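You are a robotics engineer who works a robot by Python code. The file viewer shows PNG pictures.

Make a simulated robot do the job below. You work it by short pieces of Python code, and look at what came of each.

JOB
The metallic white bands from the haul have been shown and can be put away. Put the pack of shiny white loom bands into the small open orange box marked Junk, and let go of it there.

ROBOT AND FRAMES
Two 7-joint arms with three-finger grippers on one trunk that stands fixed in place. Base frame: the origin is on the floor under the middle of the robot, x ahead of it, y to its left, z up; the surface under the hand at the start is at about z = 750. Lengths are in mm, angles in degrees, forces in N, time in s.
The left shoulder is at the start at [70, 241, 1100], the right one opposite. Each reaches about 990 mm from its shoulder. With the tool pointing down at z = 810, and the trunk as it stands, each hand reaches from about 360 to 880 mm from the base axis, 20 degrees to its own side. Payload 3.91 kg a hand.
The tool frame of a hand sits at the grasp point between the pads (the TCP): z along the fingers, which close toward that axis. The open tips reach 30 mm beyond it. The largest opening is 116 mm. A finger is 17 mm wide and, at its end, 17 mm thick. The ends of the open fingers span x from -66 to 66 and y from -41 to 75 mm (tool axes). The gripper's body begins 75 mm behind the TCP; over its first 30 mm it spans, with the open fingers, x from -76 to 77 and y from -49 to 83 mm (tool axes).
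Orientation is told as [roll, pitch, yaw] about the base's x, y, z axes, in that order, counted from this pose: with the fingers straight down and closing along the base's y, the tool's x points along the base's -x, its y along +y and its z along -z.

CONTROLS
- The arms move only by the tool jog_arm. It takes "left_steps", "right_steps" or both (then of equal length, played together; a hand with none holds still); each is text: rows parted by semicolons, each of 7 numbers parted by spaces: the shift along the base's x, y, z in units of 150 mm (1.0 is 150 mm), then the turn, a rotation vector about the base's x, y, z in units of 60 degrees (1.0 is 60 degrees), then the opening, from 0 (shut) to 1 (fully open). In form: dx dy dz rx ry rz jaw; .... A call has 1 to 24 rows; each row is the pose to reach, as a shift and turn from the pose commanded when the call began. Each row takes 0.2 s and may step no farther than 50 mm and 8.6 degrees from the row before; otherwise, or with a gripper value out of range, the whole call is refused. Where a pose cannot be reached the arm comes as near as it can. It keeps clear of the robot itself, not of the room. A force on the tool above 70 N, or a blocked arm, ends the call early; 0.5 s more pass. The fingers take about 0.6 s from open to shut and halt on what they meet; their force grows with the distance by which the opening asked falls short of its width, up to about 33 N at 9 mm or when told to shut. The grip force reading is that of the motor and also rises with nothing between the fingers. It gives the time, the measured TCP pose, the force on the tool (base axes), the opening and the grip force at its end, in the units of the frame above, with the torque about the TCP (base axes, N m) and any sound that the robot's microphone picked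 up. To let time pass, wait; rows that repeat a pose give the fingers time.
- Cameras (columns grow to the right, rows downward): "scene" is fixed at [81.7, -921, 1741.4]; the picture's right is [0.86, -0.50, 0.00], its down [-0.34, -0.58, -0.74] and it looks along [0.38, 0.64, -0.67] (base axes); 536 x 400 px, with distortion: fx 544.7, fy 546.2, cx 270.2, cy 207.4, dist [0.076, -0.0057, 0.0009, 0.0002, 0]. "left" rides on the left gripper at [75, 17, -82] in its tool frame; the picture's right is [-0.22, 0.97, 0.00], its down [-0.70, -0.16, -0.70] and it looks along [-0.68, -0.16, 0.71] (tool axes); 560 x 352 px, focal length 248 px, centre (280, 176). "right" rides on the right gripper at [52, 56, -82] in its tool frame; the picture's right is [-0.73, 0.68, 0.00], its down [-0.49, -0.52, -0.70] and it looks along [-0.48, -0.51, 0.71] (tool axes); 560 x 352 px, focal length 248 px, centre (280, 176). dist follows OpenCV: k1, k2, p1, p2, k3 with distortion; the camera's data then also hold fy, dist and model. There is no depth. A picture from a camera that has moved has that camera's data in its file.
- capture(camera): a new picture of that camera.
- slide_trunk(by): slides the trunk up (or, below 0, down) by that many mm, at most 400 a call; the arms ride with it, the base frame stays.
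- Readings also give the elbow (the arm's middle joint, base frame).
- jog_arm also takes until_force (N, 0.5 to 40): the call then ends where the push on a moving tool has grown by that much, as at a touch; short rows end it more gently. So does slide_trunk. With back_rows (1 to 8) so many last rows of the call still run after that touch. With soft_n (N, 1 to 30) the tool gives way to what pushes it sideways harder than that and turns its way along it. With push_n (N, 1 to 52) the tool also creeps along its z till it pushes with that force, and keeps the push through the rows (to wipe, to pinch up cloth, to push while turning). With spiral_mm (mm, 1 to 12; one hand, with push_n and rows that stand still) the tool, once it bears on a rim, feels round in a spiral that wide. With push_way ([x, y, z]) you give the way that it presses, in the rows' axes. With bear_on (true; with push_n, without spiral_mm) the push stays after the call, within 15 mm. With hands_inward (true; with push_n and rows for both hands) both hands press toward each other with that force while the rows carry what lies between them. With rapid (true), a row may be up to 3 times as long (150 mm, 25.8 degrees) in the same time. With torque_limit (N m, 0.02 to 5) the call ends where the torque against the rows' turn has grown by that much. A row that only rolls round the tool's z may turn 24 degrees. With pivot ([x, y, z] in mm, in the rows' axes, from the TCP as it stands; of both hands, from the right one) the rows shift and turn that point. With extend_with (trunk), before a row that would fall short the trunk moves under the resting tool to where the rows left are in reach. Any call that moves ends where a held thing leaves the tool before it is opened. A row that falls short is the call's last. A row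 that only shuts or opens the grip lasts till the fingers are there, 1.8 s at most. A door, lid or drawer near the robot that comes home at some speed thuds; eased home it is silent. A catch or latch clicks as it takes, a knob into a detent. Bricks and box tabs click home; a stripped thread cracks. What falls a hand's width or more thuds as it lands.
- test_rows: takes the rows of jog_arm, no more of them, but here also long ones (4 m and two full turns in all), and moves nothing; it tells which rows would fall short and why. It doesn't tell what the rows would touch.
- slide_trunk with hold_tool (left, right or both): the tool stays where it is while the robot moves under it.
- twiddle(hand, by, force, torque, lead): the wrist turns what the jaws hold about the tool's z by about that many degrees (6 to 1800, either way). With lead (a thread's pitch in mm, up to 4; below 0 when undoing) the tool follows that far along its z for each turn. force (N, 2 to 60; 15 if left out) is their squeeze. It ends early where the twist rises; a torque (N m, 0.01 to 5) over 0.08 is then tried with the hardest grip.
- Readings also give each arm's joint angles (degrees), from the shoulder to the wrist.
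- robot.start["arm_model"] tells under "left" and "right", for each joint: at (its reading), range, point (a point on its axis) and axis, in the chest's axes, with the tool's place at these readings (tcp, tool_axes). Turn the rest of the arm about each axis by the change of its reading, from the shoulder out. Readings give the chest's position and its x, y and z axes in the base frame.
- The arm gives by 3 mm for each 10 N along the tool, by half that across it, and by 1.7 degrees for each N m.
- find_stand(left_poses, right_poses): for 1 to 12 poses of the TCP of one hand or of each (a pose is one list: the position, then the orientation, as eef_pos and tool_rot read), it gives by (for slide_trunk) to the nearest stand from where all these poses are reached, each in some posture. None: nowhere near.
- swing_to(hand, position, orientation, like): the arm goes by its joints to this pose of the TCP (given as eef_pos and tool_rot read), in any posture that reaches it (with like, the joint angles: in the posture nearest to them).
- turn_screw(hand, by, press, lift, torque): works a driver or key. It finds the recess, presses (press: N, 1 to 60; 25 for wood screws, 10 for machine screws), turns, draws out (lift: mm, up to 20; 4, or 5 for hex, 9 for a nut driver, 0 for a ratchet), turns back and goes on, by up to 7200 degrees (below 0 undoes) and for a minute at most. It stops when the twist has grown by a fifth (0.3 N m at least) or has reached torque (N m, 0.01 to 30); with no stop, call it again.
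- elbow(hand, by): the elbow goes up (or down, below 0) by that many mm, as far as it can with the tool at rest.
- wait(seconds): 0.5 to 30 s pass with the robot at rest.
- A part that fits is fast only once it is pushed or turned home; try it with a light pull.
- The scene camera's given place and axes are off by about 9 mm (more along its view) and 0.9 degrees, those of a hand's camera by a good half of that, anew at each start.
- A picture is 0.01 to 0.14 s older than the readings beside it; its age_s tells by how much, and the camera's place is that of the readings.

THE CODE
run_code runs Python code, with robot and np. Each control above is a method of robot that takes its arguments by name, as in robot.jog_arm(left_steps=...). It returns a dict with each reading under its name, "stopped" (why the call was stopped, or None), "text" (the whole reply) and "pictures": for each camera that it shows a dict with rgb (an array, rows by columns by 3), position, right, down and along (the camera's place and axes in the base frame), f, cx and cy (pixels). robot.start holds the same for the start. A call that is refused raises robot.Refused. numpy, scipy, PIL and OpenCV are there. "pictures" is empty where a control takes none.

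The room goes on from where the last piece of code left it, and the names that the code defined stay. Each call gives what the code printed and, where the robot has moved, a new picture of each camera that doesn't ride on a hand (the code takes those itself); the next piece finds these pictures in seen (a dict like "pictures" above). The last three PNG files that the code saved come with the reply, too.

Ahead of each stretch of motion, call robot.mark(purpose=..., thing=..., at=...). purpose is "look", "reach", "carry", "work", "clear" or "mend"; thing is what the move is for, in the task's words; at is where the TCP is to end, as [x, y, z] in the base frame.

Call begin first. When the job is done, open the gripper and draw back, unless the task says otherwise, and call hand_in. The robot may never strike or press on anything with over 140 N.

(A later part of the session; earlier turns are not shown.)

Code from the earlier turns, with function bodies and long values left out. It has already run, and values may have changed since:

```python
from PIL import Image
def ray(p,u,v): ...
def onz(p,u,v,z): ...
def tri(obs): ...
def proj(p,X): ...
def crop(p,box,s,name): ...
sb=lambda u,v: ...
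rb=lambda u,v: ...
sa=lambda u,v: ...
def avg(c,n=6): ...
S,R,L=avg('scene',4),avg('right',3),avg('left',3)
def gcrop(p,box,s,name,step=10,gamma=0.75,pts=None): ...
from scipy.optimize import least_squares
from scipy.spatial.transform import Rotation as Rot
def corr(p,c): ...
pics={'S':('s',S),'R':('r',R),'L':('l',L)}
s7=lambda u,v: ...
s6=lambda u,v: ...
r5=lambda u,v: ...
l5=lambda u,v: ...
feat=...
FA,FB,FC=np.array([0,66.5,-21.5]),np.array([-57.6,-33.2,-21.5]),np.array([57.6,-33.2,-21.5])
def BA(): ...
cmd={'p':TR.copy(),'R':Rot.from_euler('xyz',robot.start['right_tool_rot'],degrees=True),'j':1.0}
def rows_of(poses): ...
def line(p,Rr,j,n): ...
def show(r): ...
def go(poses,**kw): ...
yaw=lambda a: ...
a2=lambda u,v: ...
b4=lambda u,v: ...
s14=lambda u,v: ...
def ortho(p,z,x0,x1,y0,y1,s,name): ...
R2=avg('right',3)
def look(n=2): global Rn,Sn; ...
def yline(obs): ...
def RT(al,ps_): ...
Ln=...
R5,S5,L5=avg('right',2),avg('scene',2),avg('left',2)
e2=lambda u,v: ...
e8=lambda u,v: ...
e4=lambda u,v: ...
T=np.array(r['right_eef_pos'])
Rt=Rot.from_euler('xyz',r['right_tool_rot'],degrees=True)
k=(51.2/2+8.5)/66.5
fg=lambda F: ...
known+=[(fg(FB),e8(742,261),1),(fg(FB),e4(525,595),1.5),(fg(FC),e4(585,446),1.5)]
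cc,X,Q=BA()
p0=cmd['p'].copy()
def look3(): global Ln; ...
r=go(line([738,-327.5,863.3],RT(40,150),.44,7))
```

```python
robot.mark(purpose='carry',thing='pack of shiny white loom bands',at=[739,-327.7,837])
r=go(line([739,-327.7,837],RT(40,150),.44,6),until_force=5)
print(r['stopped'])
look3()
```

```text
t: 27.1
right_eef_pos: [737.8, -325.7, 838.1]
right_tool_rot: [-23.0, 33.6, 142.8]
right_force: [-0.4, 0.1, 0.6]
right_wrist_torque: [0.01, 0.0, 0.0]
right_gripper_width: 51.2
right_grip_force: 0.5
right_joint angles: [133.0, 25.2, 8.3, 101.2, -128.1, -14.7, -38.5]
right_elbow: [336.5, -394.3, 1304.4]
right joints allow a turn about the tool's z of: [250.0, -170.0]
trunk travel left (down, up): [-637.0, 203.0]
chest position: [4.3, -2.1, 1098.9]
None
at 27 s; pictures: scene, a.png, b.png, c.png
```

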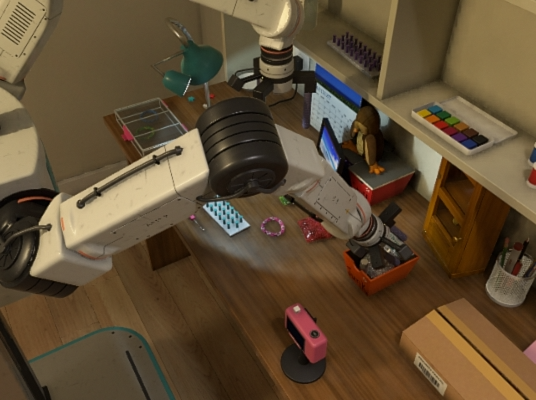

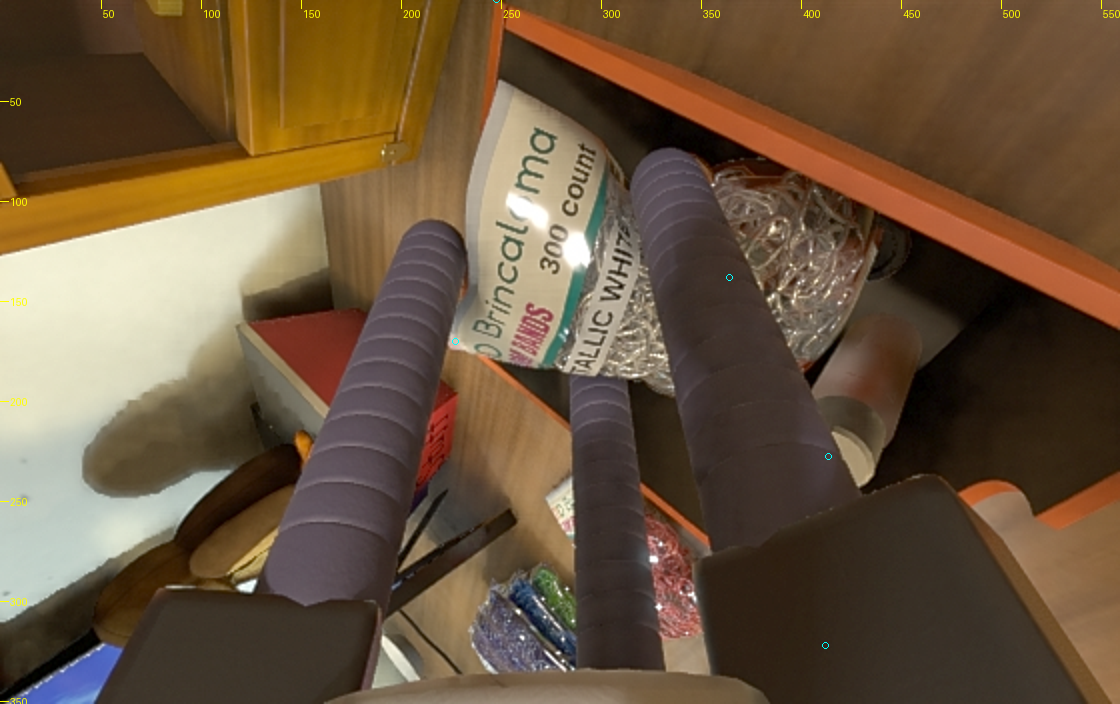

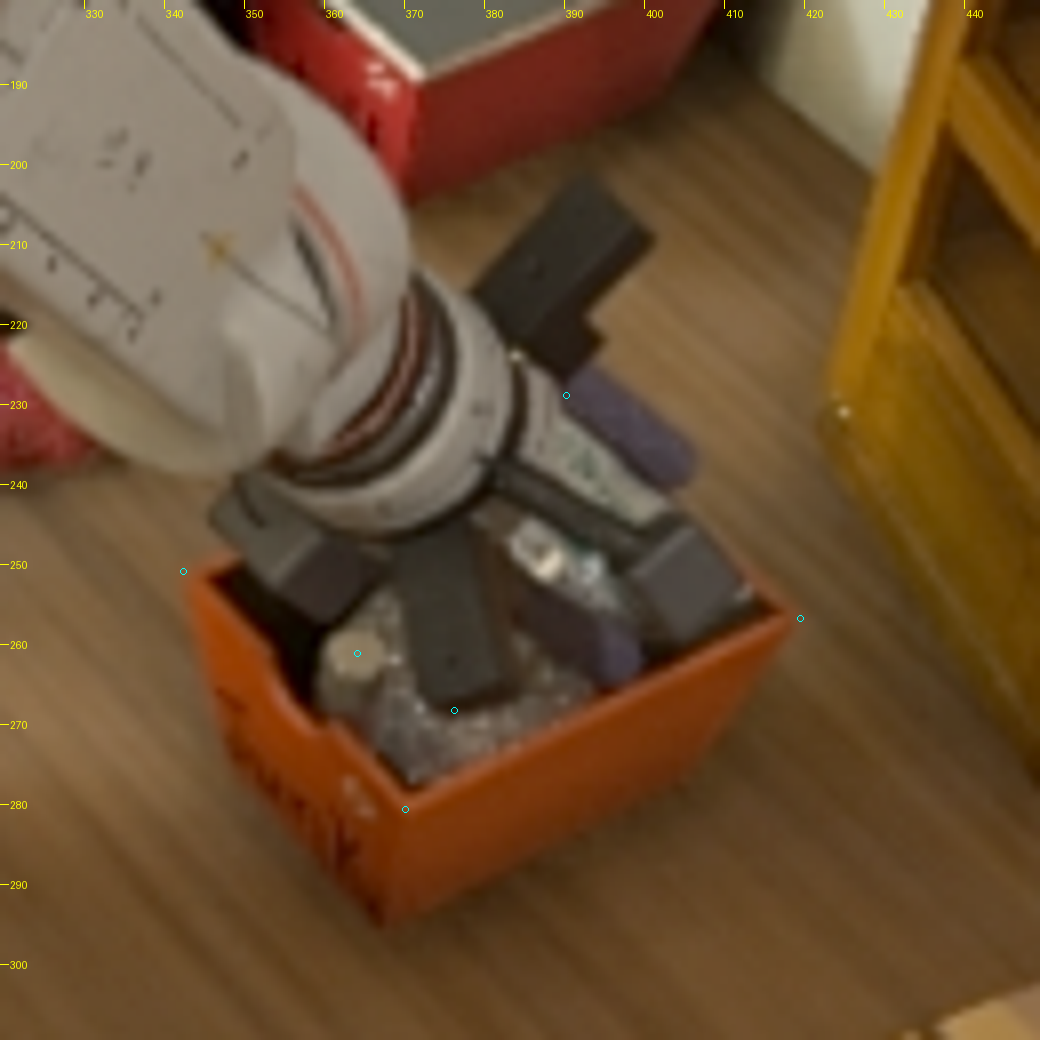

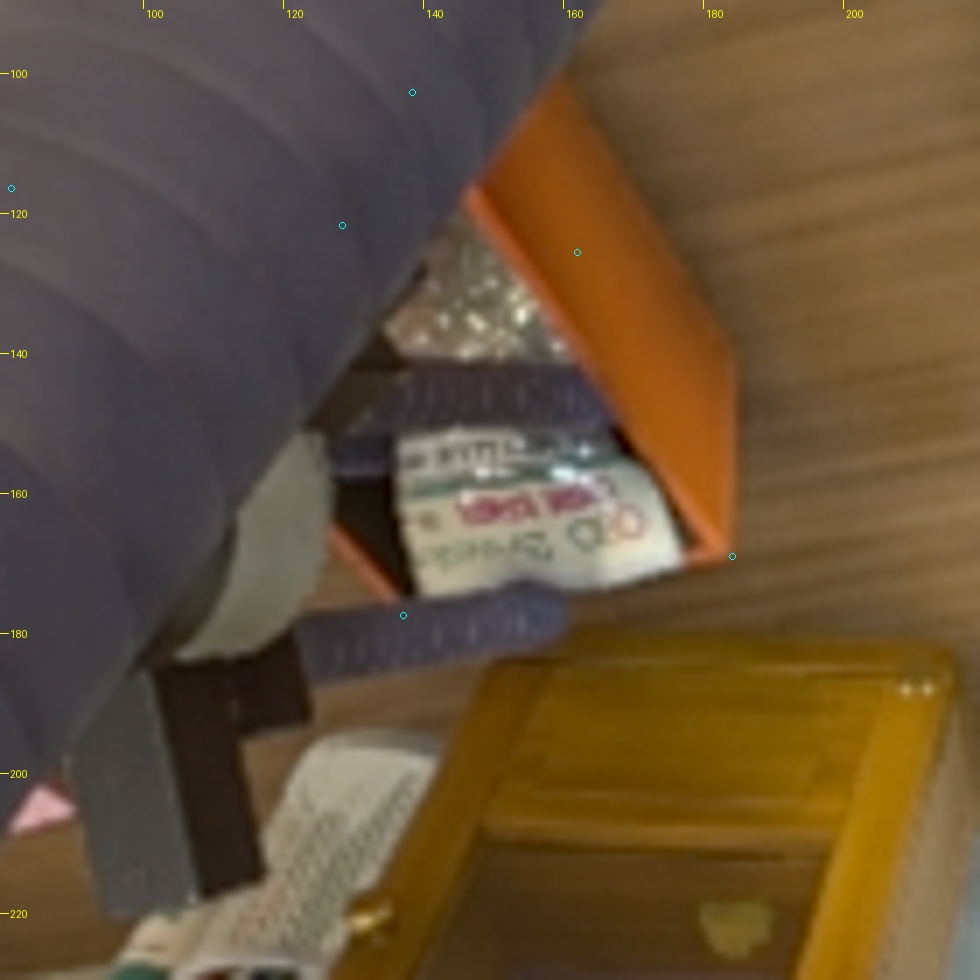

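```python
def tcp_for(pair,al,w):
    a=np.radians(al);z=np.array([np.sin(a),0,-np.cos(a)]);h=np.array([np.cos(a),0,np.sin(a)])
    return np.array(pair,float)-21.5*z+(w/2+8.5)/2*h
print(tcp_for([739.8,-327.7,809.6],40,51))
sched=[(809.8,58),(810.5,59),(814,59),(820,62.2),(828,65.4),(835.5,70),(836,84),(836.5,98),(837,110)]
ps=[(tcp_for([740,-328.2,z],40,w),RT(40,150),w/116) for z,w in sched]
robot.mark(purpose='clear',thing='pack of shiny white loom bands',at=[float(v) for v in ps[-1][0].round()])
r=go(ps)
print(r['stopped'])
look3()
```

```text
[ 739.00282192 -327.7         836.99734489]
t: 29.5
right_eef_pos: [750.9, -327.9, 872.1]
right_tool_rot: [-22.9, 33.6, 142.9]
right_force: [0.2, -0.3, -1.7]
right_wrist_torque: [0.0, -0.03, -0.02]
right_gripper_width: 70.2
right_grip_force: 0.0
right_joint angles: [136.9, 17.7, 2.4, 99.6, -123.3, -6.1, -40.7]
right_elbow: [333.1, -352.1, 1332.5]
right joints allow a turn about the tool's z of: [250.0, -170.0]
trunk travel left (down, up): [-637.0, 203.0]
chest position: [4.6, -2.0, 1098.9]
None
at 33 s; pictures: scene, a.png, b.png, c.png
```

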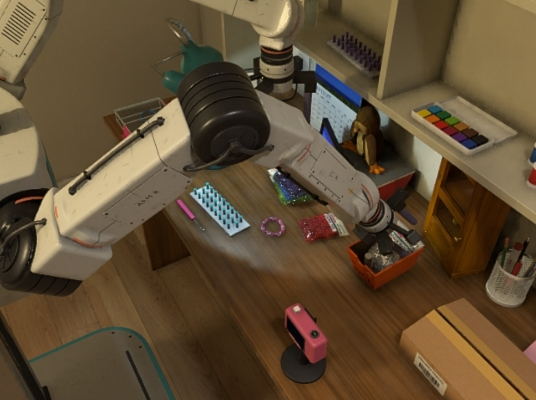

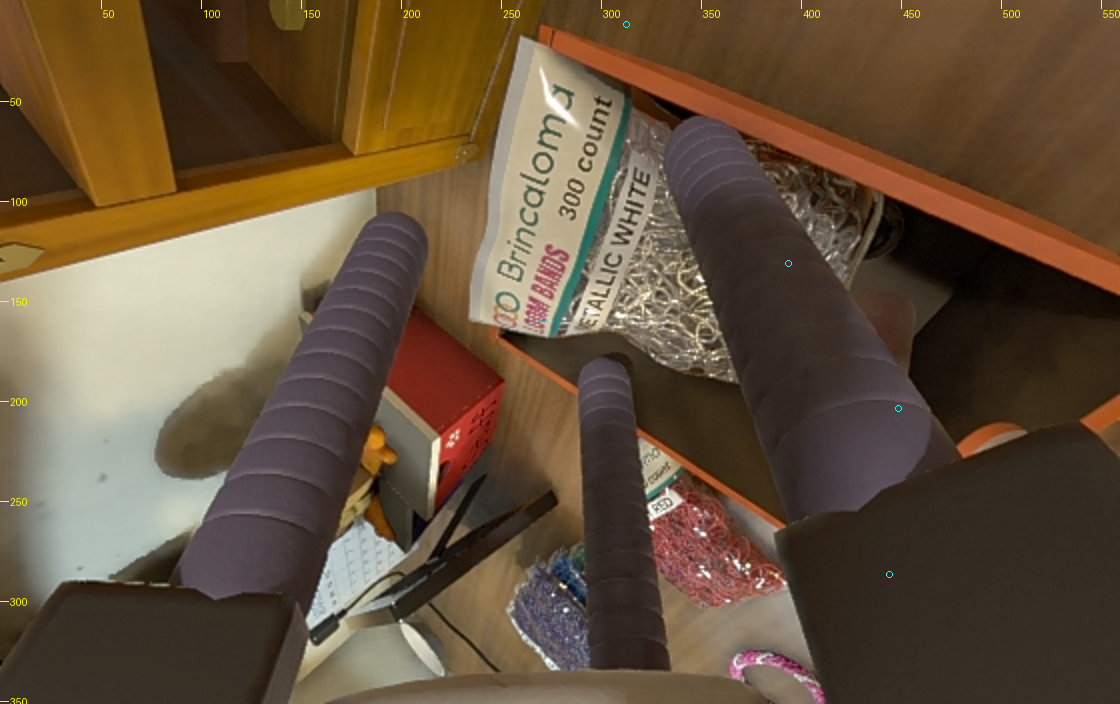

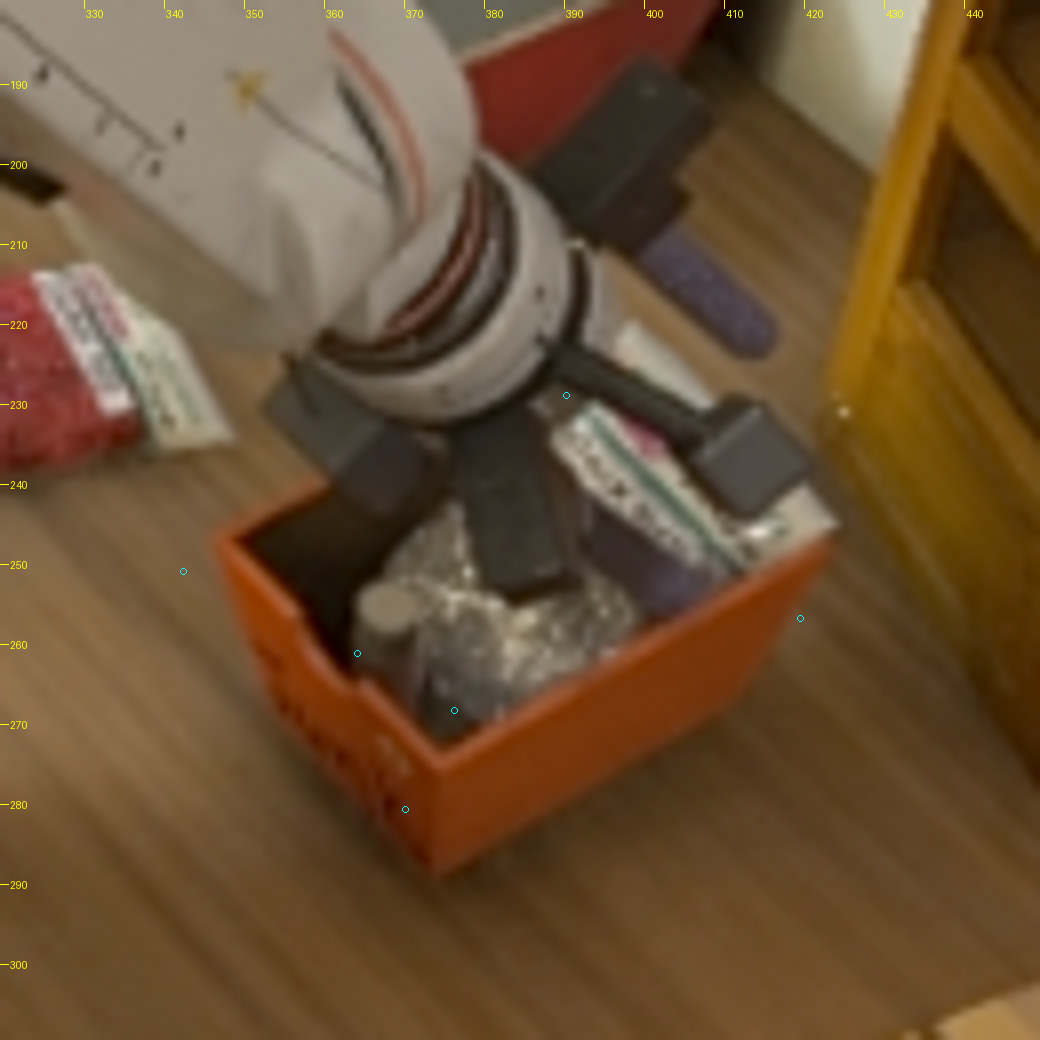

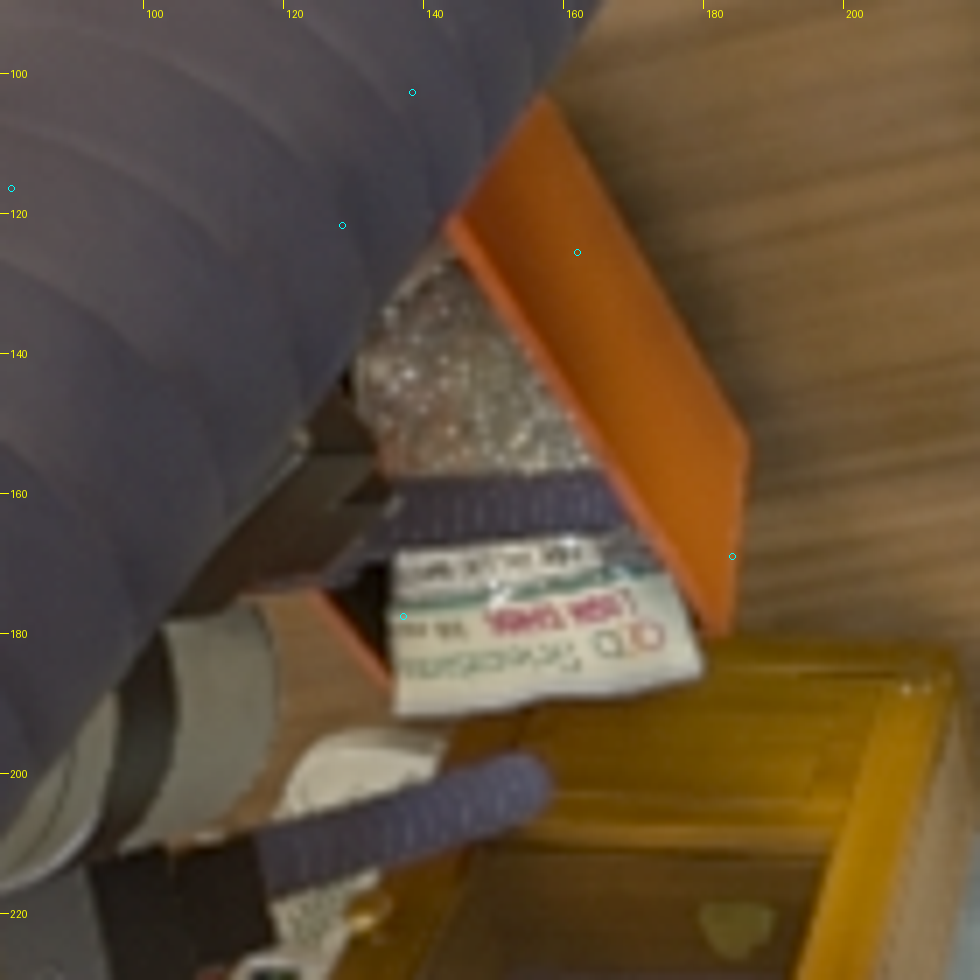

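```python
f2=lambda u,v:(Rn,u/2-.5,v/2-.5)
f8=lambda u,v:(Sn,320+u/8-.5,180+v/8-.5)
f7=lambda u,v:(Ln,80+u/7-.5,90+v/7-.5)
BC=np.array([717.5,-328,750.3])
M={k:X[k] for k in ['nl','fl','fr','nr','bottle','bnr']}
M.update(bnl=np.array([662.9,-291.5,750.3]),bfl=np.array([772.2,-291.7,750.3]),bfr=np.array([772.2,-364.5,750.3]))
def boxfit(obs):
    def tf(x,Y): return BC+x[:3]+Rot.from_rotvec(x[3:],degrees=True).apply(Y-BC)
    o=least_squares(lambda x:np.ravel([(proj(p,tf(x,M[k]))-[u,v])/(3 if p is Rn else .6) for k,(p,u,v) in obs]),np.zeros(6))
    print(o.x.round(1),o.fun.round(1));print({k:tf(o.x,M[k]).round(1).tolist() for k in M});return o.x
bx=boxfit([('nl',f8(211,536)),('nr',f8(442,771)),('bnr',f8(438,880)),('bottle',f8(389,607)),('fr',f2(542,25)),('fl',f2(494,339)),('fl',f7(726,636)),('bfl',f7(752,440))])
T=np.array(r['right_eef_pos']);Rt=Rot.from_euler('xyz',r['right_tool_rot'],degrees=True);k=(70.2/2+8.5)/66.5
Fs=[T+Rt.apply(F*[k,k,1]) for F in (FA,FB,FC)]
print('fingers',np.round(Fs,1))
print('fingers in rest-box frame',[(BC+Rot.from_rotvec(bx[3:],degrees=True).inv().apply(F-BC-bx[:3])).round(1) for F in Fs])
print('header corner',tri([f2(520,35),f8(840,524)]),tri([f2(469,319),f7(705,677)]))
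print(cmd['p'])
```

```text
[15.4  1.4 17.1  0.4 -5.4  1.3] [-0.1  0.2 -0.2  0.4 -0.7 -0.   0.2  0.5 -0.6 -0.5 -1.2  0.3  0.8  0.2
 -0.5 -0.4]
{'nl': [656.6, -278.5, 835.4], 'fl': [792.9, -276.2, 849.1], 'fr': [795.3, -375.8, 847.6], 'nr': [658.5, -378.2, 835.1], 'bottle': [687.4, -321.0, 828.7], 'bnr': [679.4, -364.1, 762.0], 'bnl': [677.8, -291.3, 762.5], 'bfl': [786.6, -289.1, 772.8], 'bfr': [788.2, -361.9, 772.4]}
fingers [[ 747.9 -365.5  841.5]
 [ 798.1 -328.   883.6]
 [ 748.  -290.   841.8]]
fingers in rest-box frame [array([ 738.6, -366.8,  822.9]), array([ 793.4, -330.2,  859.7]), array([ 740.3, -291.3,  822.6])]
header corner (array([ 799.4, -372. ,  849.1]), [0.5, 0.5]) (array([ 799.3, -285.2,  854.4]), [0.9, 0.9])
[ 750.50197746 -328.2         873.87846213]
at 33 s; pictures: none, as the robot has not moved
```

```python
pt=tcp_for([739.5,-328.7,823.3],34.6,70.2)
robot.mark(purpose='mend',thing='small open orange box marked Junk',at=[float(v) for v in pt.round()])
r=go(line(pt,RT(34.6,150),cmd['j'],7),until_force=6)
print(r['stopped'])
look3()
```

```text
t: 35.2
right_eef_pos: [744.2, -327.0, 854.9]
right_tool_rot: [-19.4, 29.4, 144.9]
right_force: [2.3, 1.0, 2.1]
right_wrist_torque: [-0.07, 0.01, 0.06]
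right_gripper_width: 70.2
right_grip_force: 0.1
right_joint angles: [134.7, 7.3, -5.7, 97.2, -121.1, 6.0, -39.9]
right_elbow: [355.9, -289.8, 1333.5]
right joints allow a turn about the tool's z of: [230.0, -170.0]
trunk travel left (down, up): [-637.0, 203.0]
chest position: [4.4, -1.0, 1098.0]
None
at 39 s; pictures: scene, a.png, b.png, c.png
```

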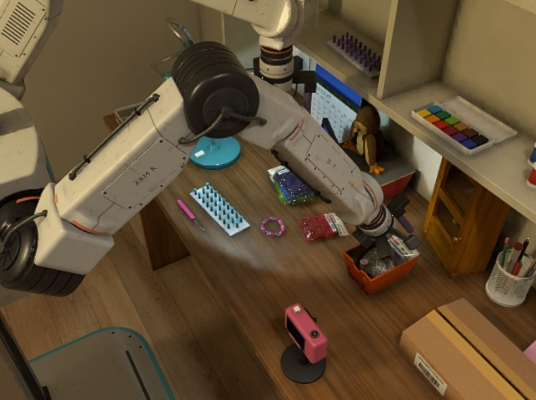

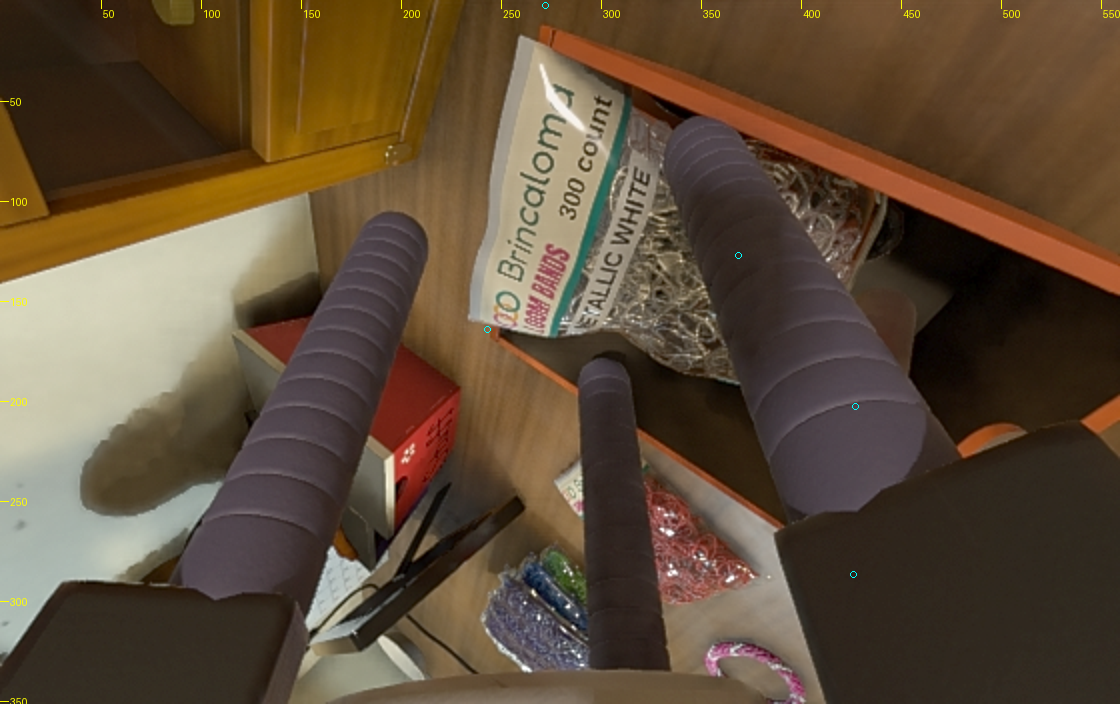

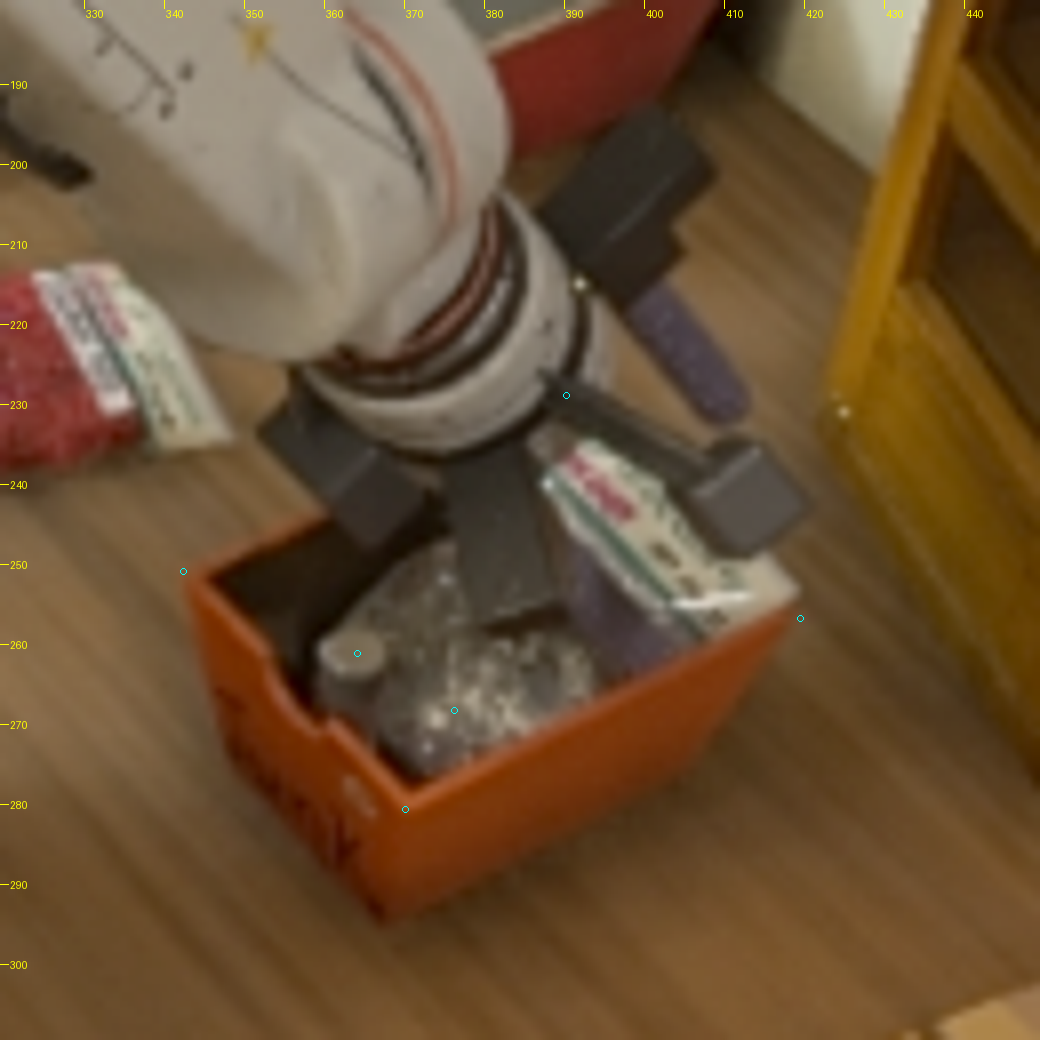

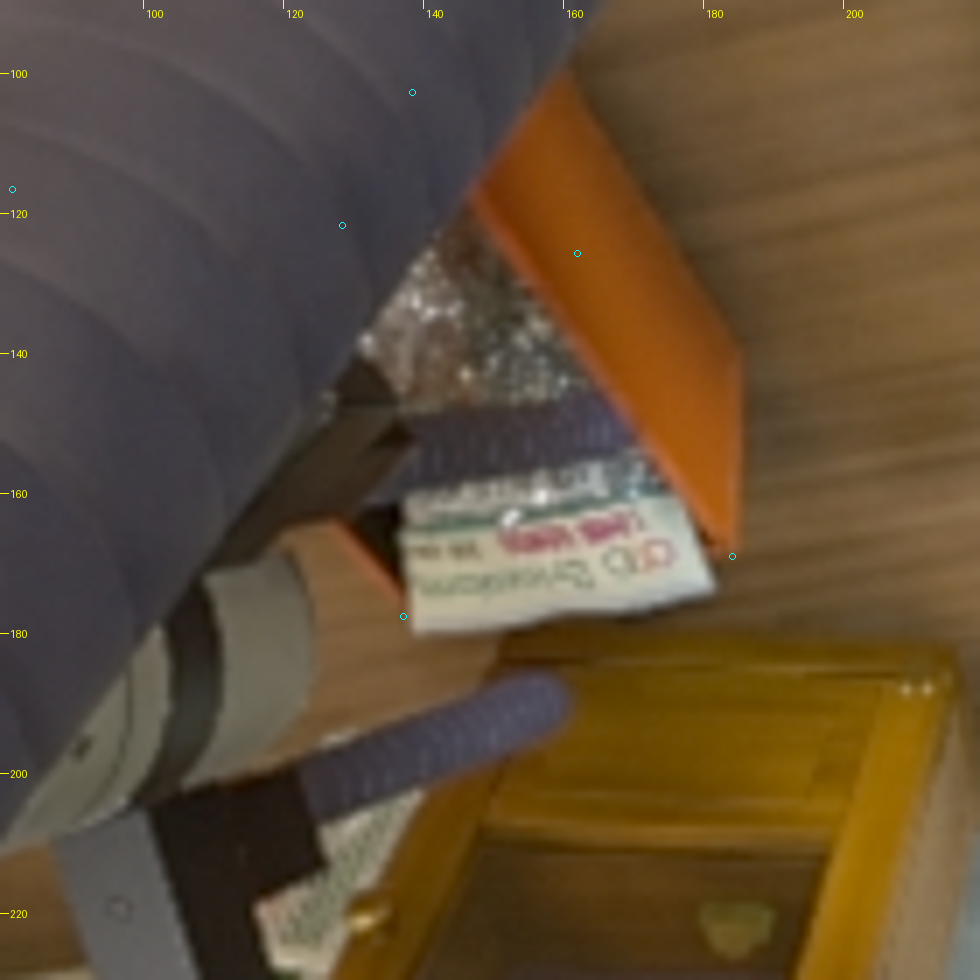

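```python
robot.mark(purpose='clear',thing='pack of shiny white loom bands',at=[690,-328,950])
p0=cmd['p'].copy()
r=go([(p0,cmd['R'],63.5/116)])
if r['right_gripper_width']<66.5:
    p1=np.array([690,-328.7,950])
    ps=[]
    for s_,j in [(.03,63.5),(.09,63.5),(.18,63.5),(.31,63.5),(.48,66),(.67,82),(.84,98),(.95,110),(1,116)]:
        ps.append((p0+(p1-p0)*s_,cmd['R'],(63.5 if j==66 else j)/116))
    r=go(ps)
look3()
```

```text
t: 40.0
right_eef_pos: [743.7, -327.9, 852.9]
right_tool_rot: [-19.1, 29.3, 144.9]
right_force: [0.9, -1.1, -0.2]
right_mean force: [0.56, 0.22, 1.01]
right_wrist_torque: [0.0, -0.02, -0.03]
right_gripper_width: 63.1
right_grip_force: 0.1
right_joint angles: [134.6, 6.9, -6.0, 97.1, -121.1, 6.3, -39.8]
right_elbow: [353.5, -288.3, 1336.3]
right joints allow a turn about the tool's z of: [230.0, -170.0]
trunk travel left (down, up): [-637.0, 203.0]
chest position: [4.5, -1.3, 1097.9]
t: 42.2
right_eef_pos: [688.2, -327.8, 948.7]
right_tool_rot: [-19.2, 29.5, 144.9]
right_force: [-0.8, 0.5, -0.3]
right_wrist_torque: [0.0, 0.0, -0.01]
right_gripper_width: 115.7
right_grip_force: 0.2
right_joint angles: [149.9, -1.1, -12.8, 108.8, -123.0, 15.9, -38.8]
right_elbow: [284.0, -243.9, 1405.0]
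right joints allow a turn about the tool's z of: [70.0, -170.0]
trunk travel left (down, up): [-637.0, 203.0]
chest position: [4.2, -0.9, 1097.9]
at 42 s; pictures: scene, a.png, b.png, c.png
```

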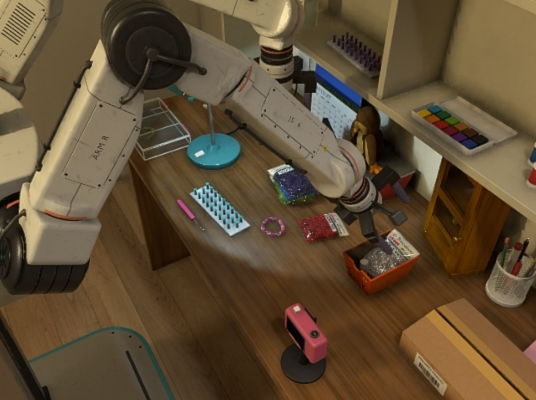

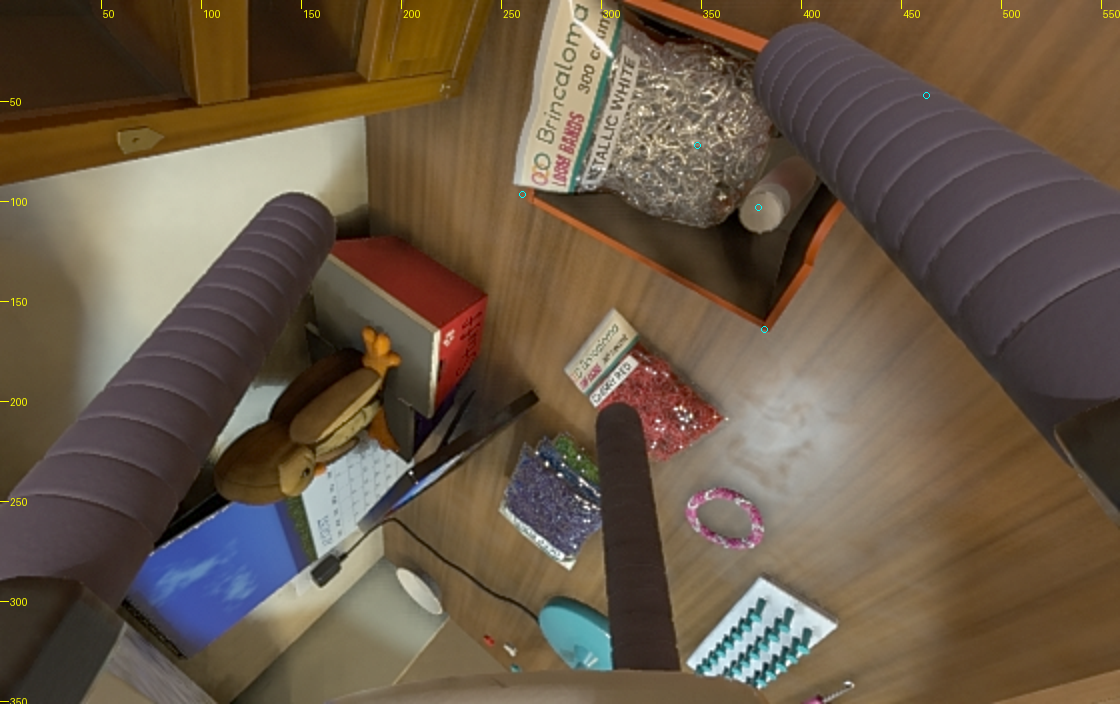

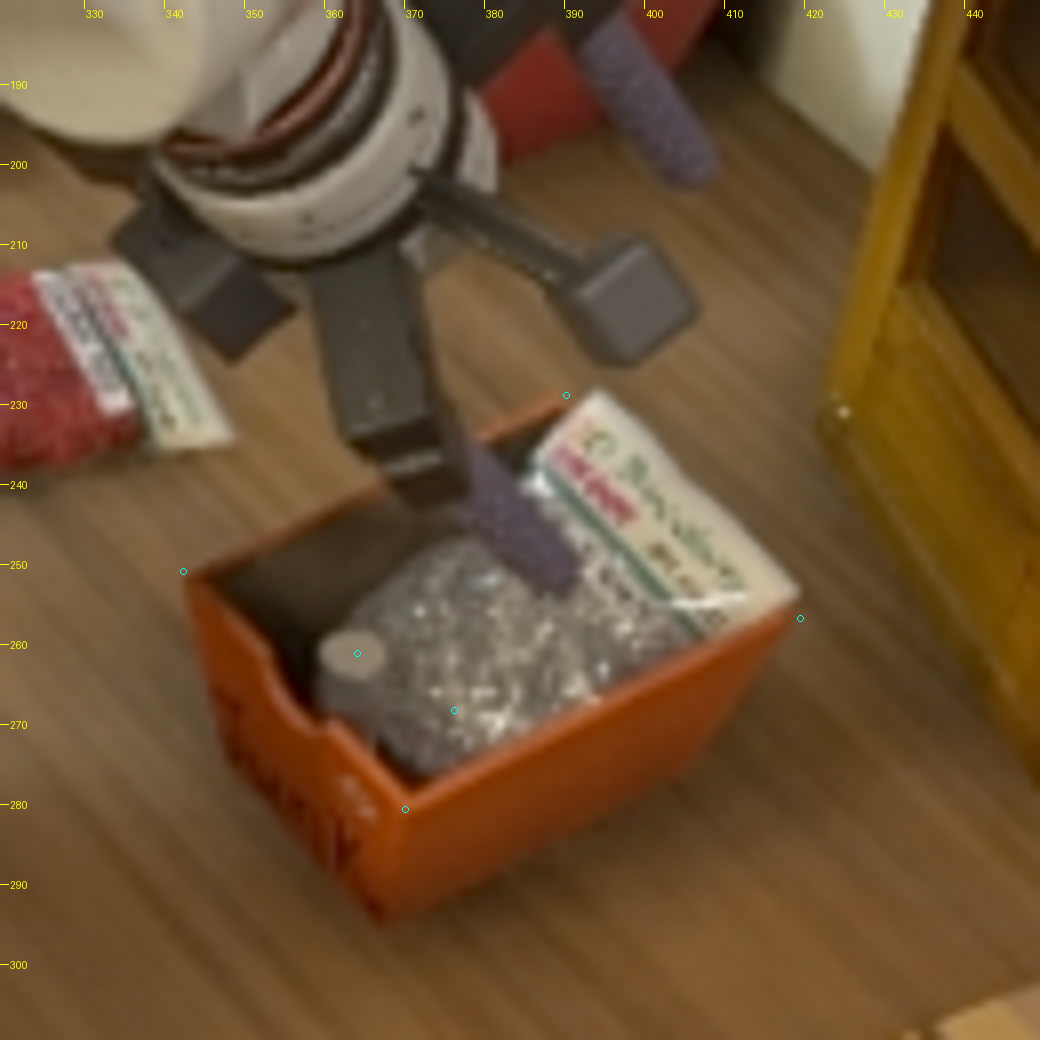

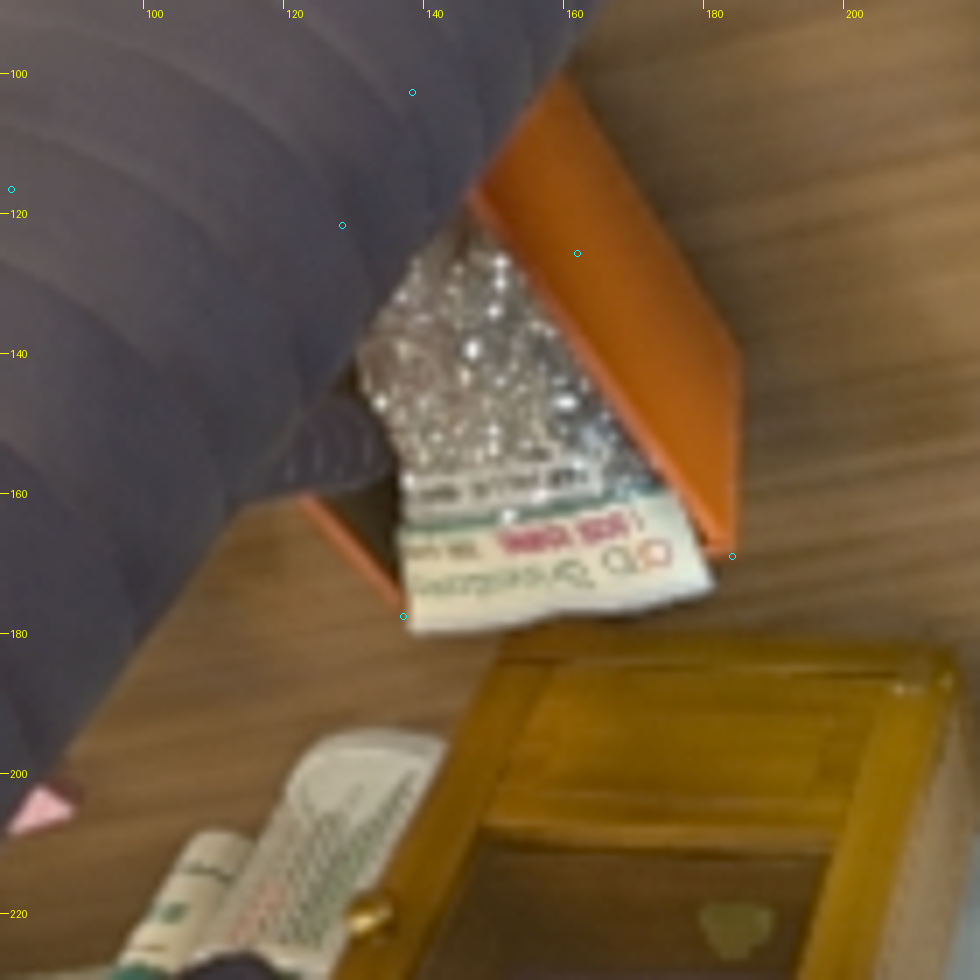

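```python
print('header left',tri([f2(514,184),f8(600,388),f7(715,588)]))
print('header right',tri([f8(801,593),f7(412,634)]))
print('green left',tri([f2(571,192),f8(533,464),f7(667,493)]))
print('label mid',tri([f2(612,125),f7(520,484)]))
print('bottle',tri([f2(761,212),f8(352,654)]),X['bottle'])
bx=boxfit([('nl',f8(181,575)),('nr',f8(408,808)),('bnr',f8(381,925)),('bottle',f8(352,654)),('nl',f2(768,329)),('fl',f7(735,556)),('bfl',f7(741,355))])
a=np.hstack([S['rgb'],Sn['rgb']]);Image.fromarray(a).resize((1608,600),Image.LANCZOS).save('a.png')
gcrop(Rn,(240,0,440,175),5,'b.png',20)
```

```text
header left (array([ 790.5, -284.5,  831.2]), [1.5, 1.4, 0.2])
header right (array([ 788.3, -374.4,  830.1]), [0.0, 0.0])
green left (array([ 765.2, -288.9,  818. ]), [2.0, 1.1, 1.6])
label mid (array([ 754.2, -325.4,  816.9]), [1.8, 1.8])
bottle (array([ 676.3, -320.2,  815.8]), [0.3, 0.3]) [ 678.07521582 -321.00405881  815.58297923]
[-0.2  1.3  1.2  0.2 -0.6  1. ] [-0.4 -0.5 -0.4  0.4  0.6  0.5  0.5 -0.4 -0.   0.4 -0.1  0.   0.2 -0.3]
{'nl': [647.2, -278.1, 825.6], 'fl': [784.2, -276.3, 827.7], 'fr': [786.1, -375.9, 826.3], 'nr': [648.7, -377.7, 825.4], 'bottle': [677.1, -320.7, 816.4], 'bnr': [663.3, -363.9, 750.8], 'bnl': [662.1, -291.1, 751.1], 'bfl': [771.3, -289.4, 752.2], 'bfr': [772.6, -362.2, 751.9]}
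at 42 s; pictures: a.png, b.png
```

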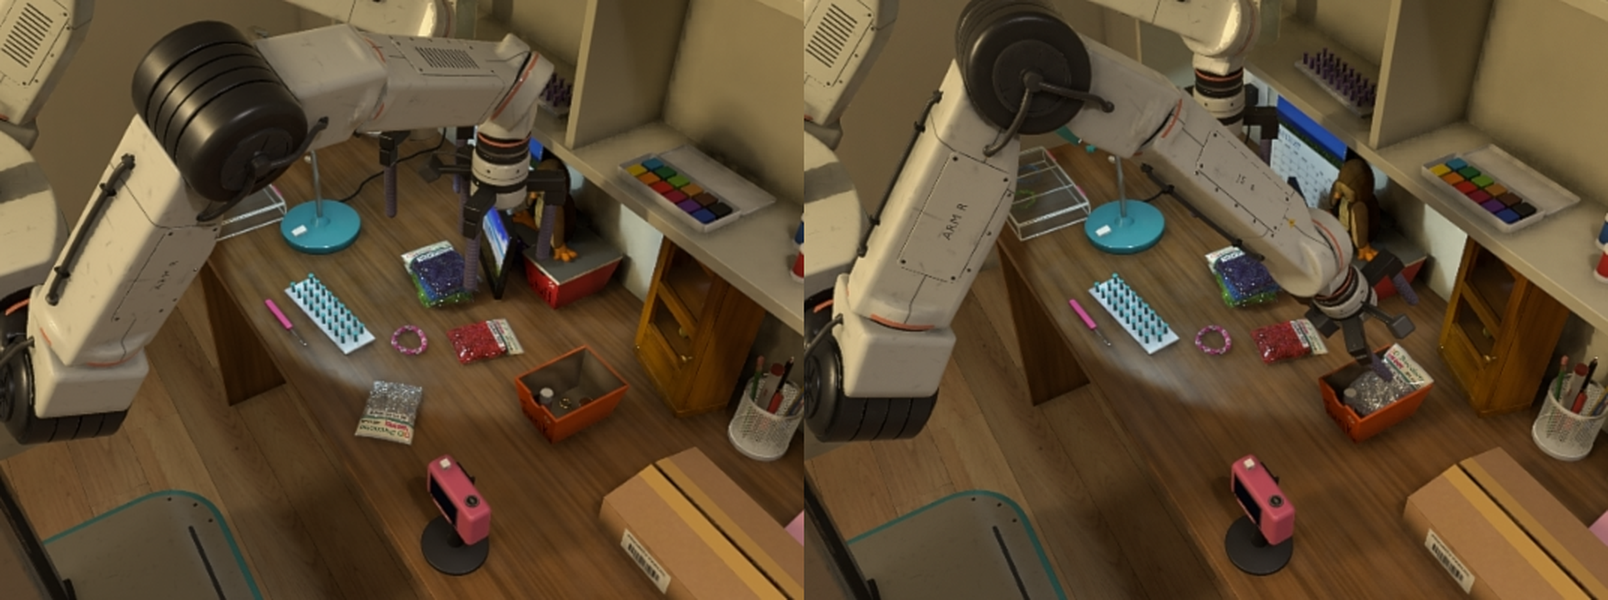

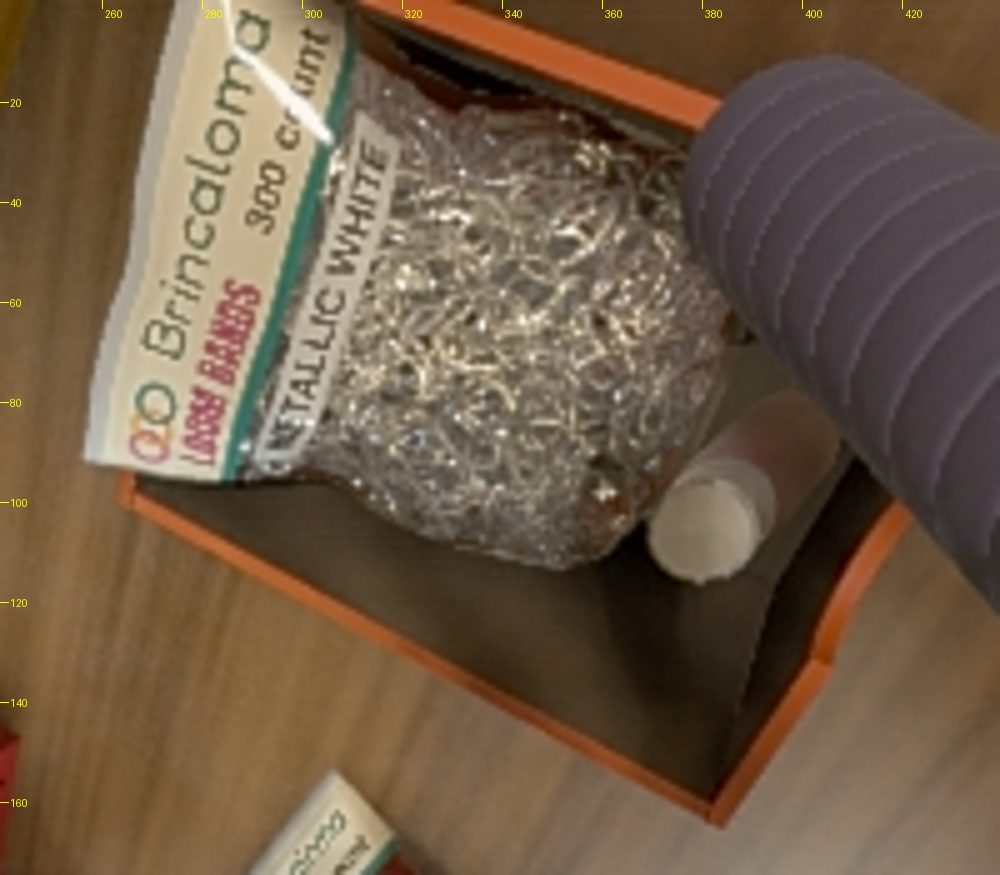

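```python
pre=tcp_for([716,-327.2,818],22,28);end=tcp_for([716,-327.2,784],22,28)
robot.mark(purpose='work',thing='pack of shiny white loom bands',at=[float(v) for v in end.round()])
ps=line(pre,RT(22,150),28/116,8)
js=[85,55,28,28,28,28,28,28]
ps=[(p,Rr,j/116) for (p,Rr,_),j in zip(ps,js)]
r=go(ps)
if r['stopped'] is None and r['right_gripper_width']<32:
    r=go(line(end,RT(22,150),28/116,8),until_force=6)
print(r['stopped'])
look3()
```

```text
t: 44.3
right_eef_pos: [716.9, -325.3, 841.3]
right_tool_rot: [-11.3, 18.9, 148.2]
right_force: [0.0, 0.5, 0.1]
right_wrist_torque: [0.05, 0.0, -0.02]
right_gripper_width: 28.2
right_grip_force: 0.0
right_joint angles: [130.4, -9.2, -20.2, 93.8, -131.8, 31.0, -28.9]
right_elbow: [369.8, -195.5, 1316.0]
right joints allow a turn about the tool's z of: [60.0, -170.0]
trunk travel left (down, up): [-637.0, 203.0]
chest position: [4.9, -0.9, 1100.1]
t: 46.7
right_eef_pos: [716.9, -327.4, 808.8]
right_tool_rot: [-11.3, 18.9, 148.2]
right_force: [-0.6, 0.0, 0.8]
right_wrist_torque: [0.0, -0.01, -0.01]
right_gripper_width: 28.2
right_grip_force: 0.0
right_joint angles: [127.2, -7.4, -18.6, 92.8, -129.0, 27.2, -30.5]
right_elbow: [383.3, -206.3, 1295.8]
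right joints allow a turn about the tool's z of: [80.0, -170.0]
trunk travel left (down, up): [-637.0, 203.0]
chest position: [5.0, -0.8, 1100.1]
None
at 48 s; pictures: scene, a.png, b.png, c.png
```

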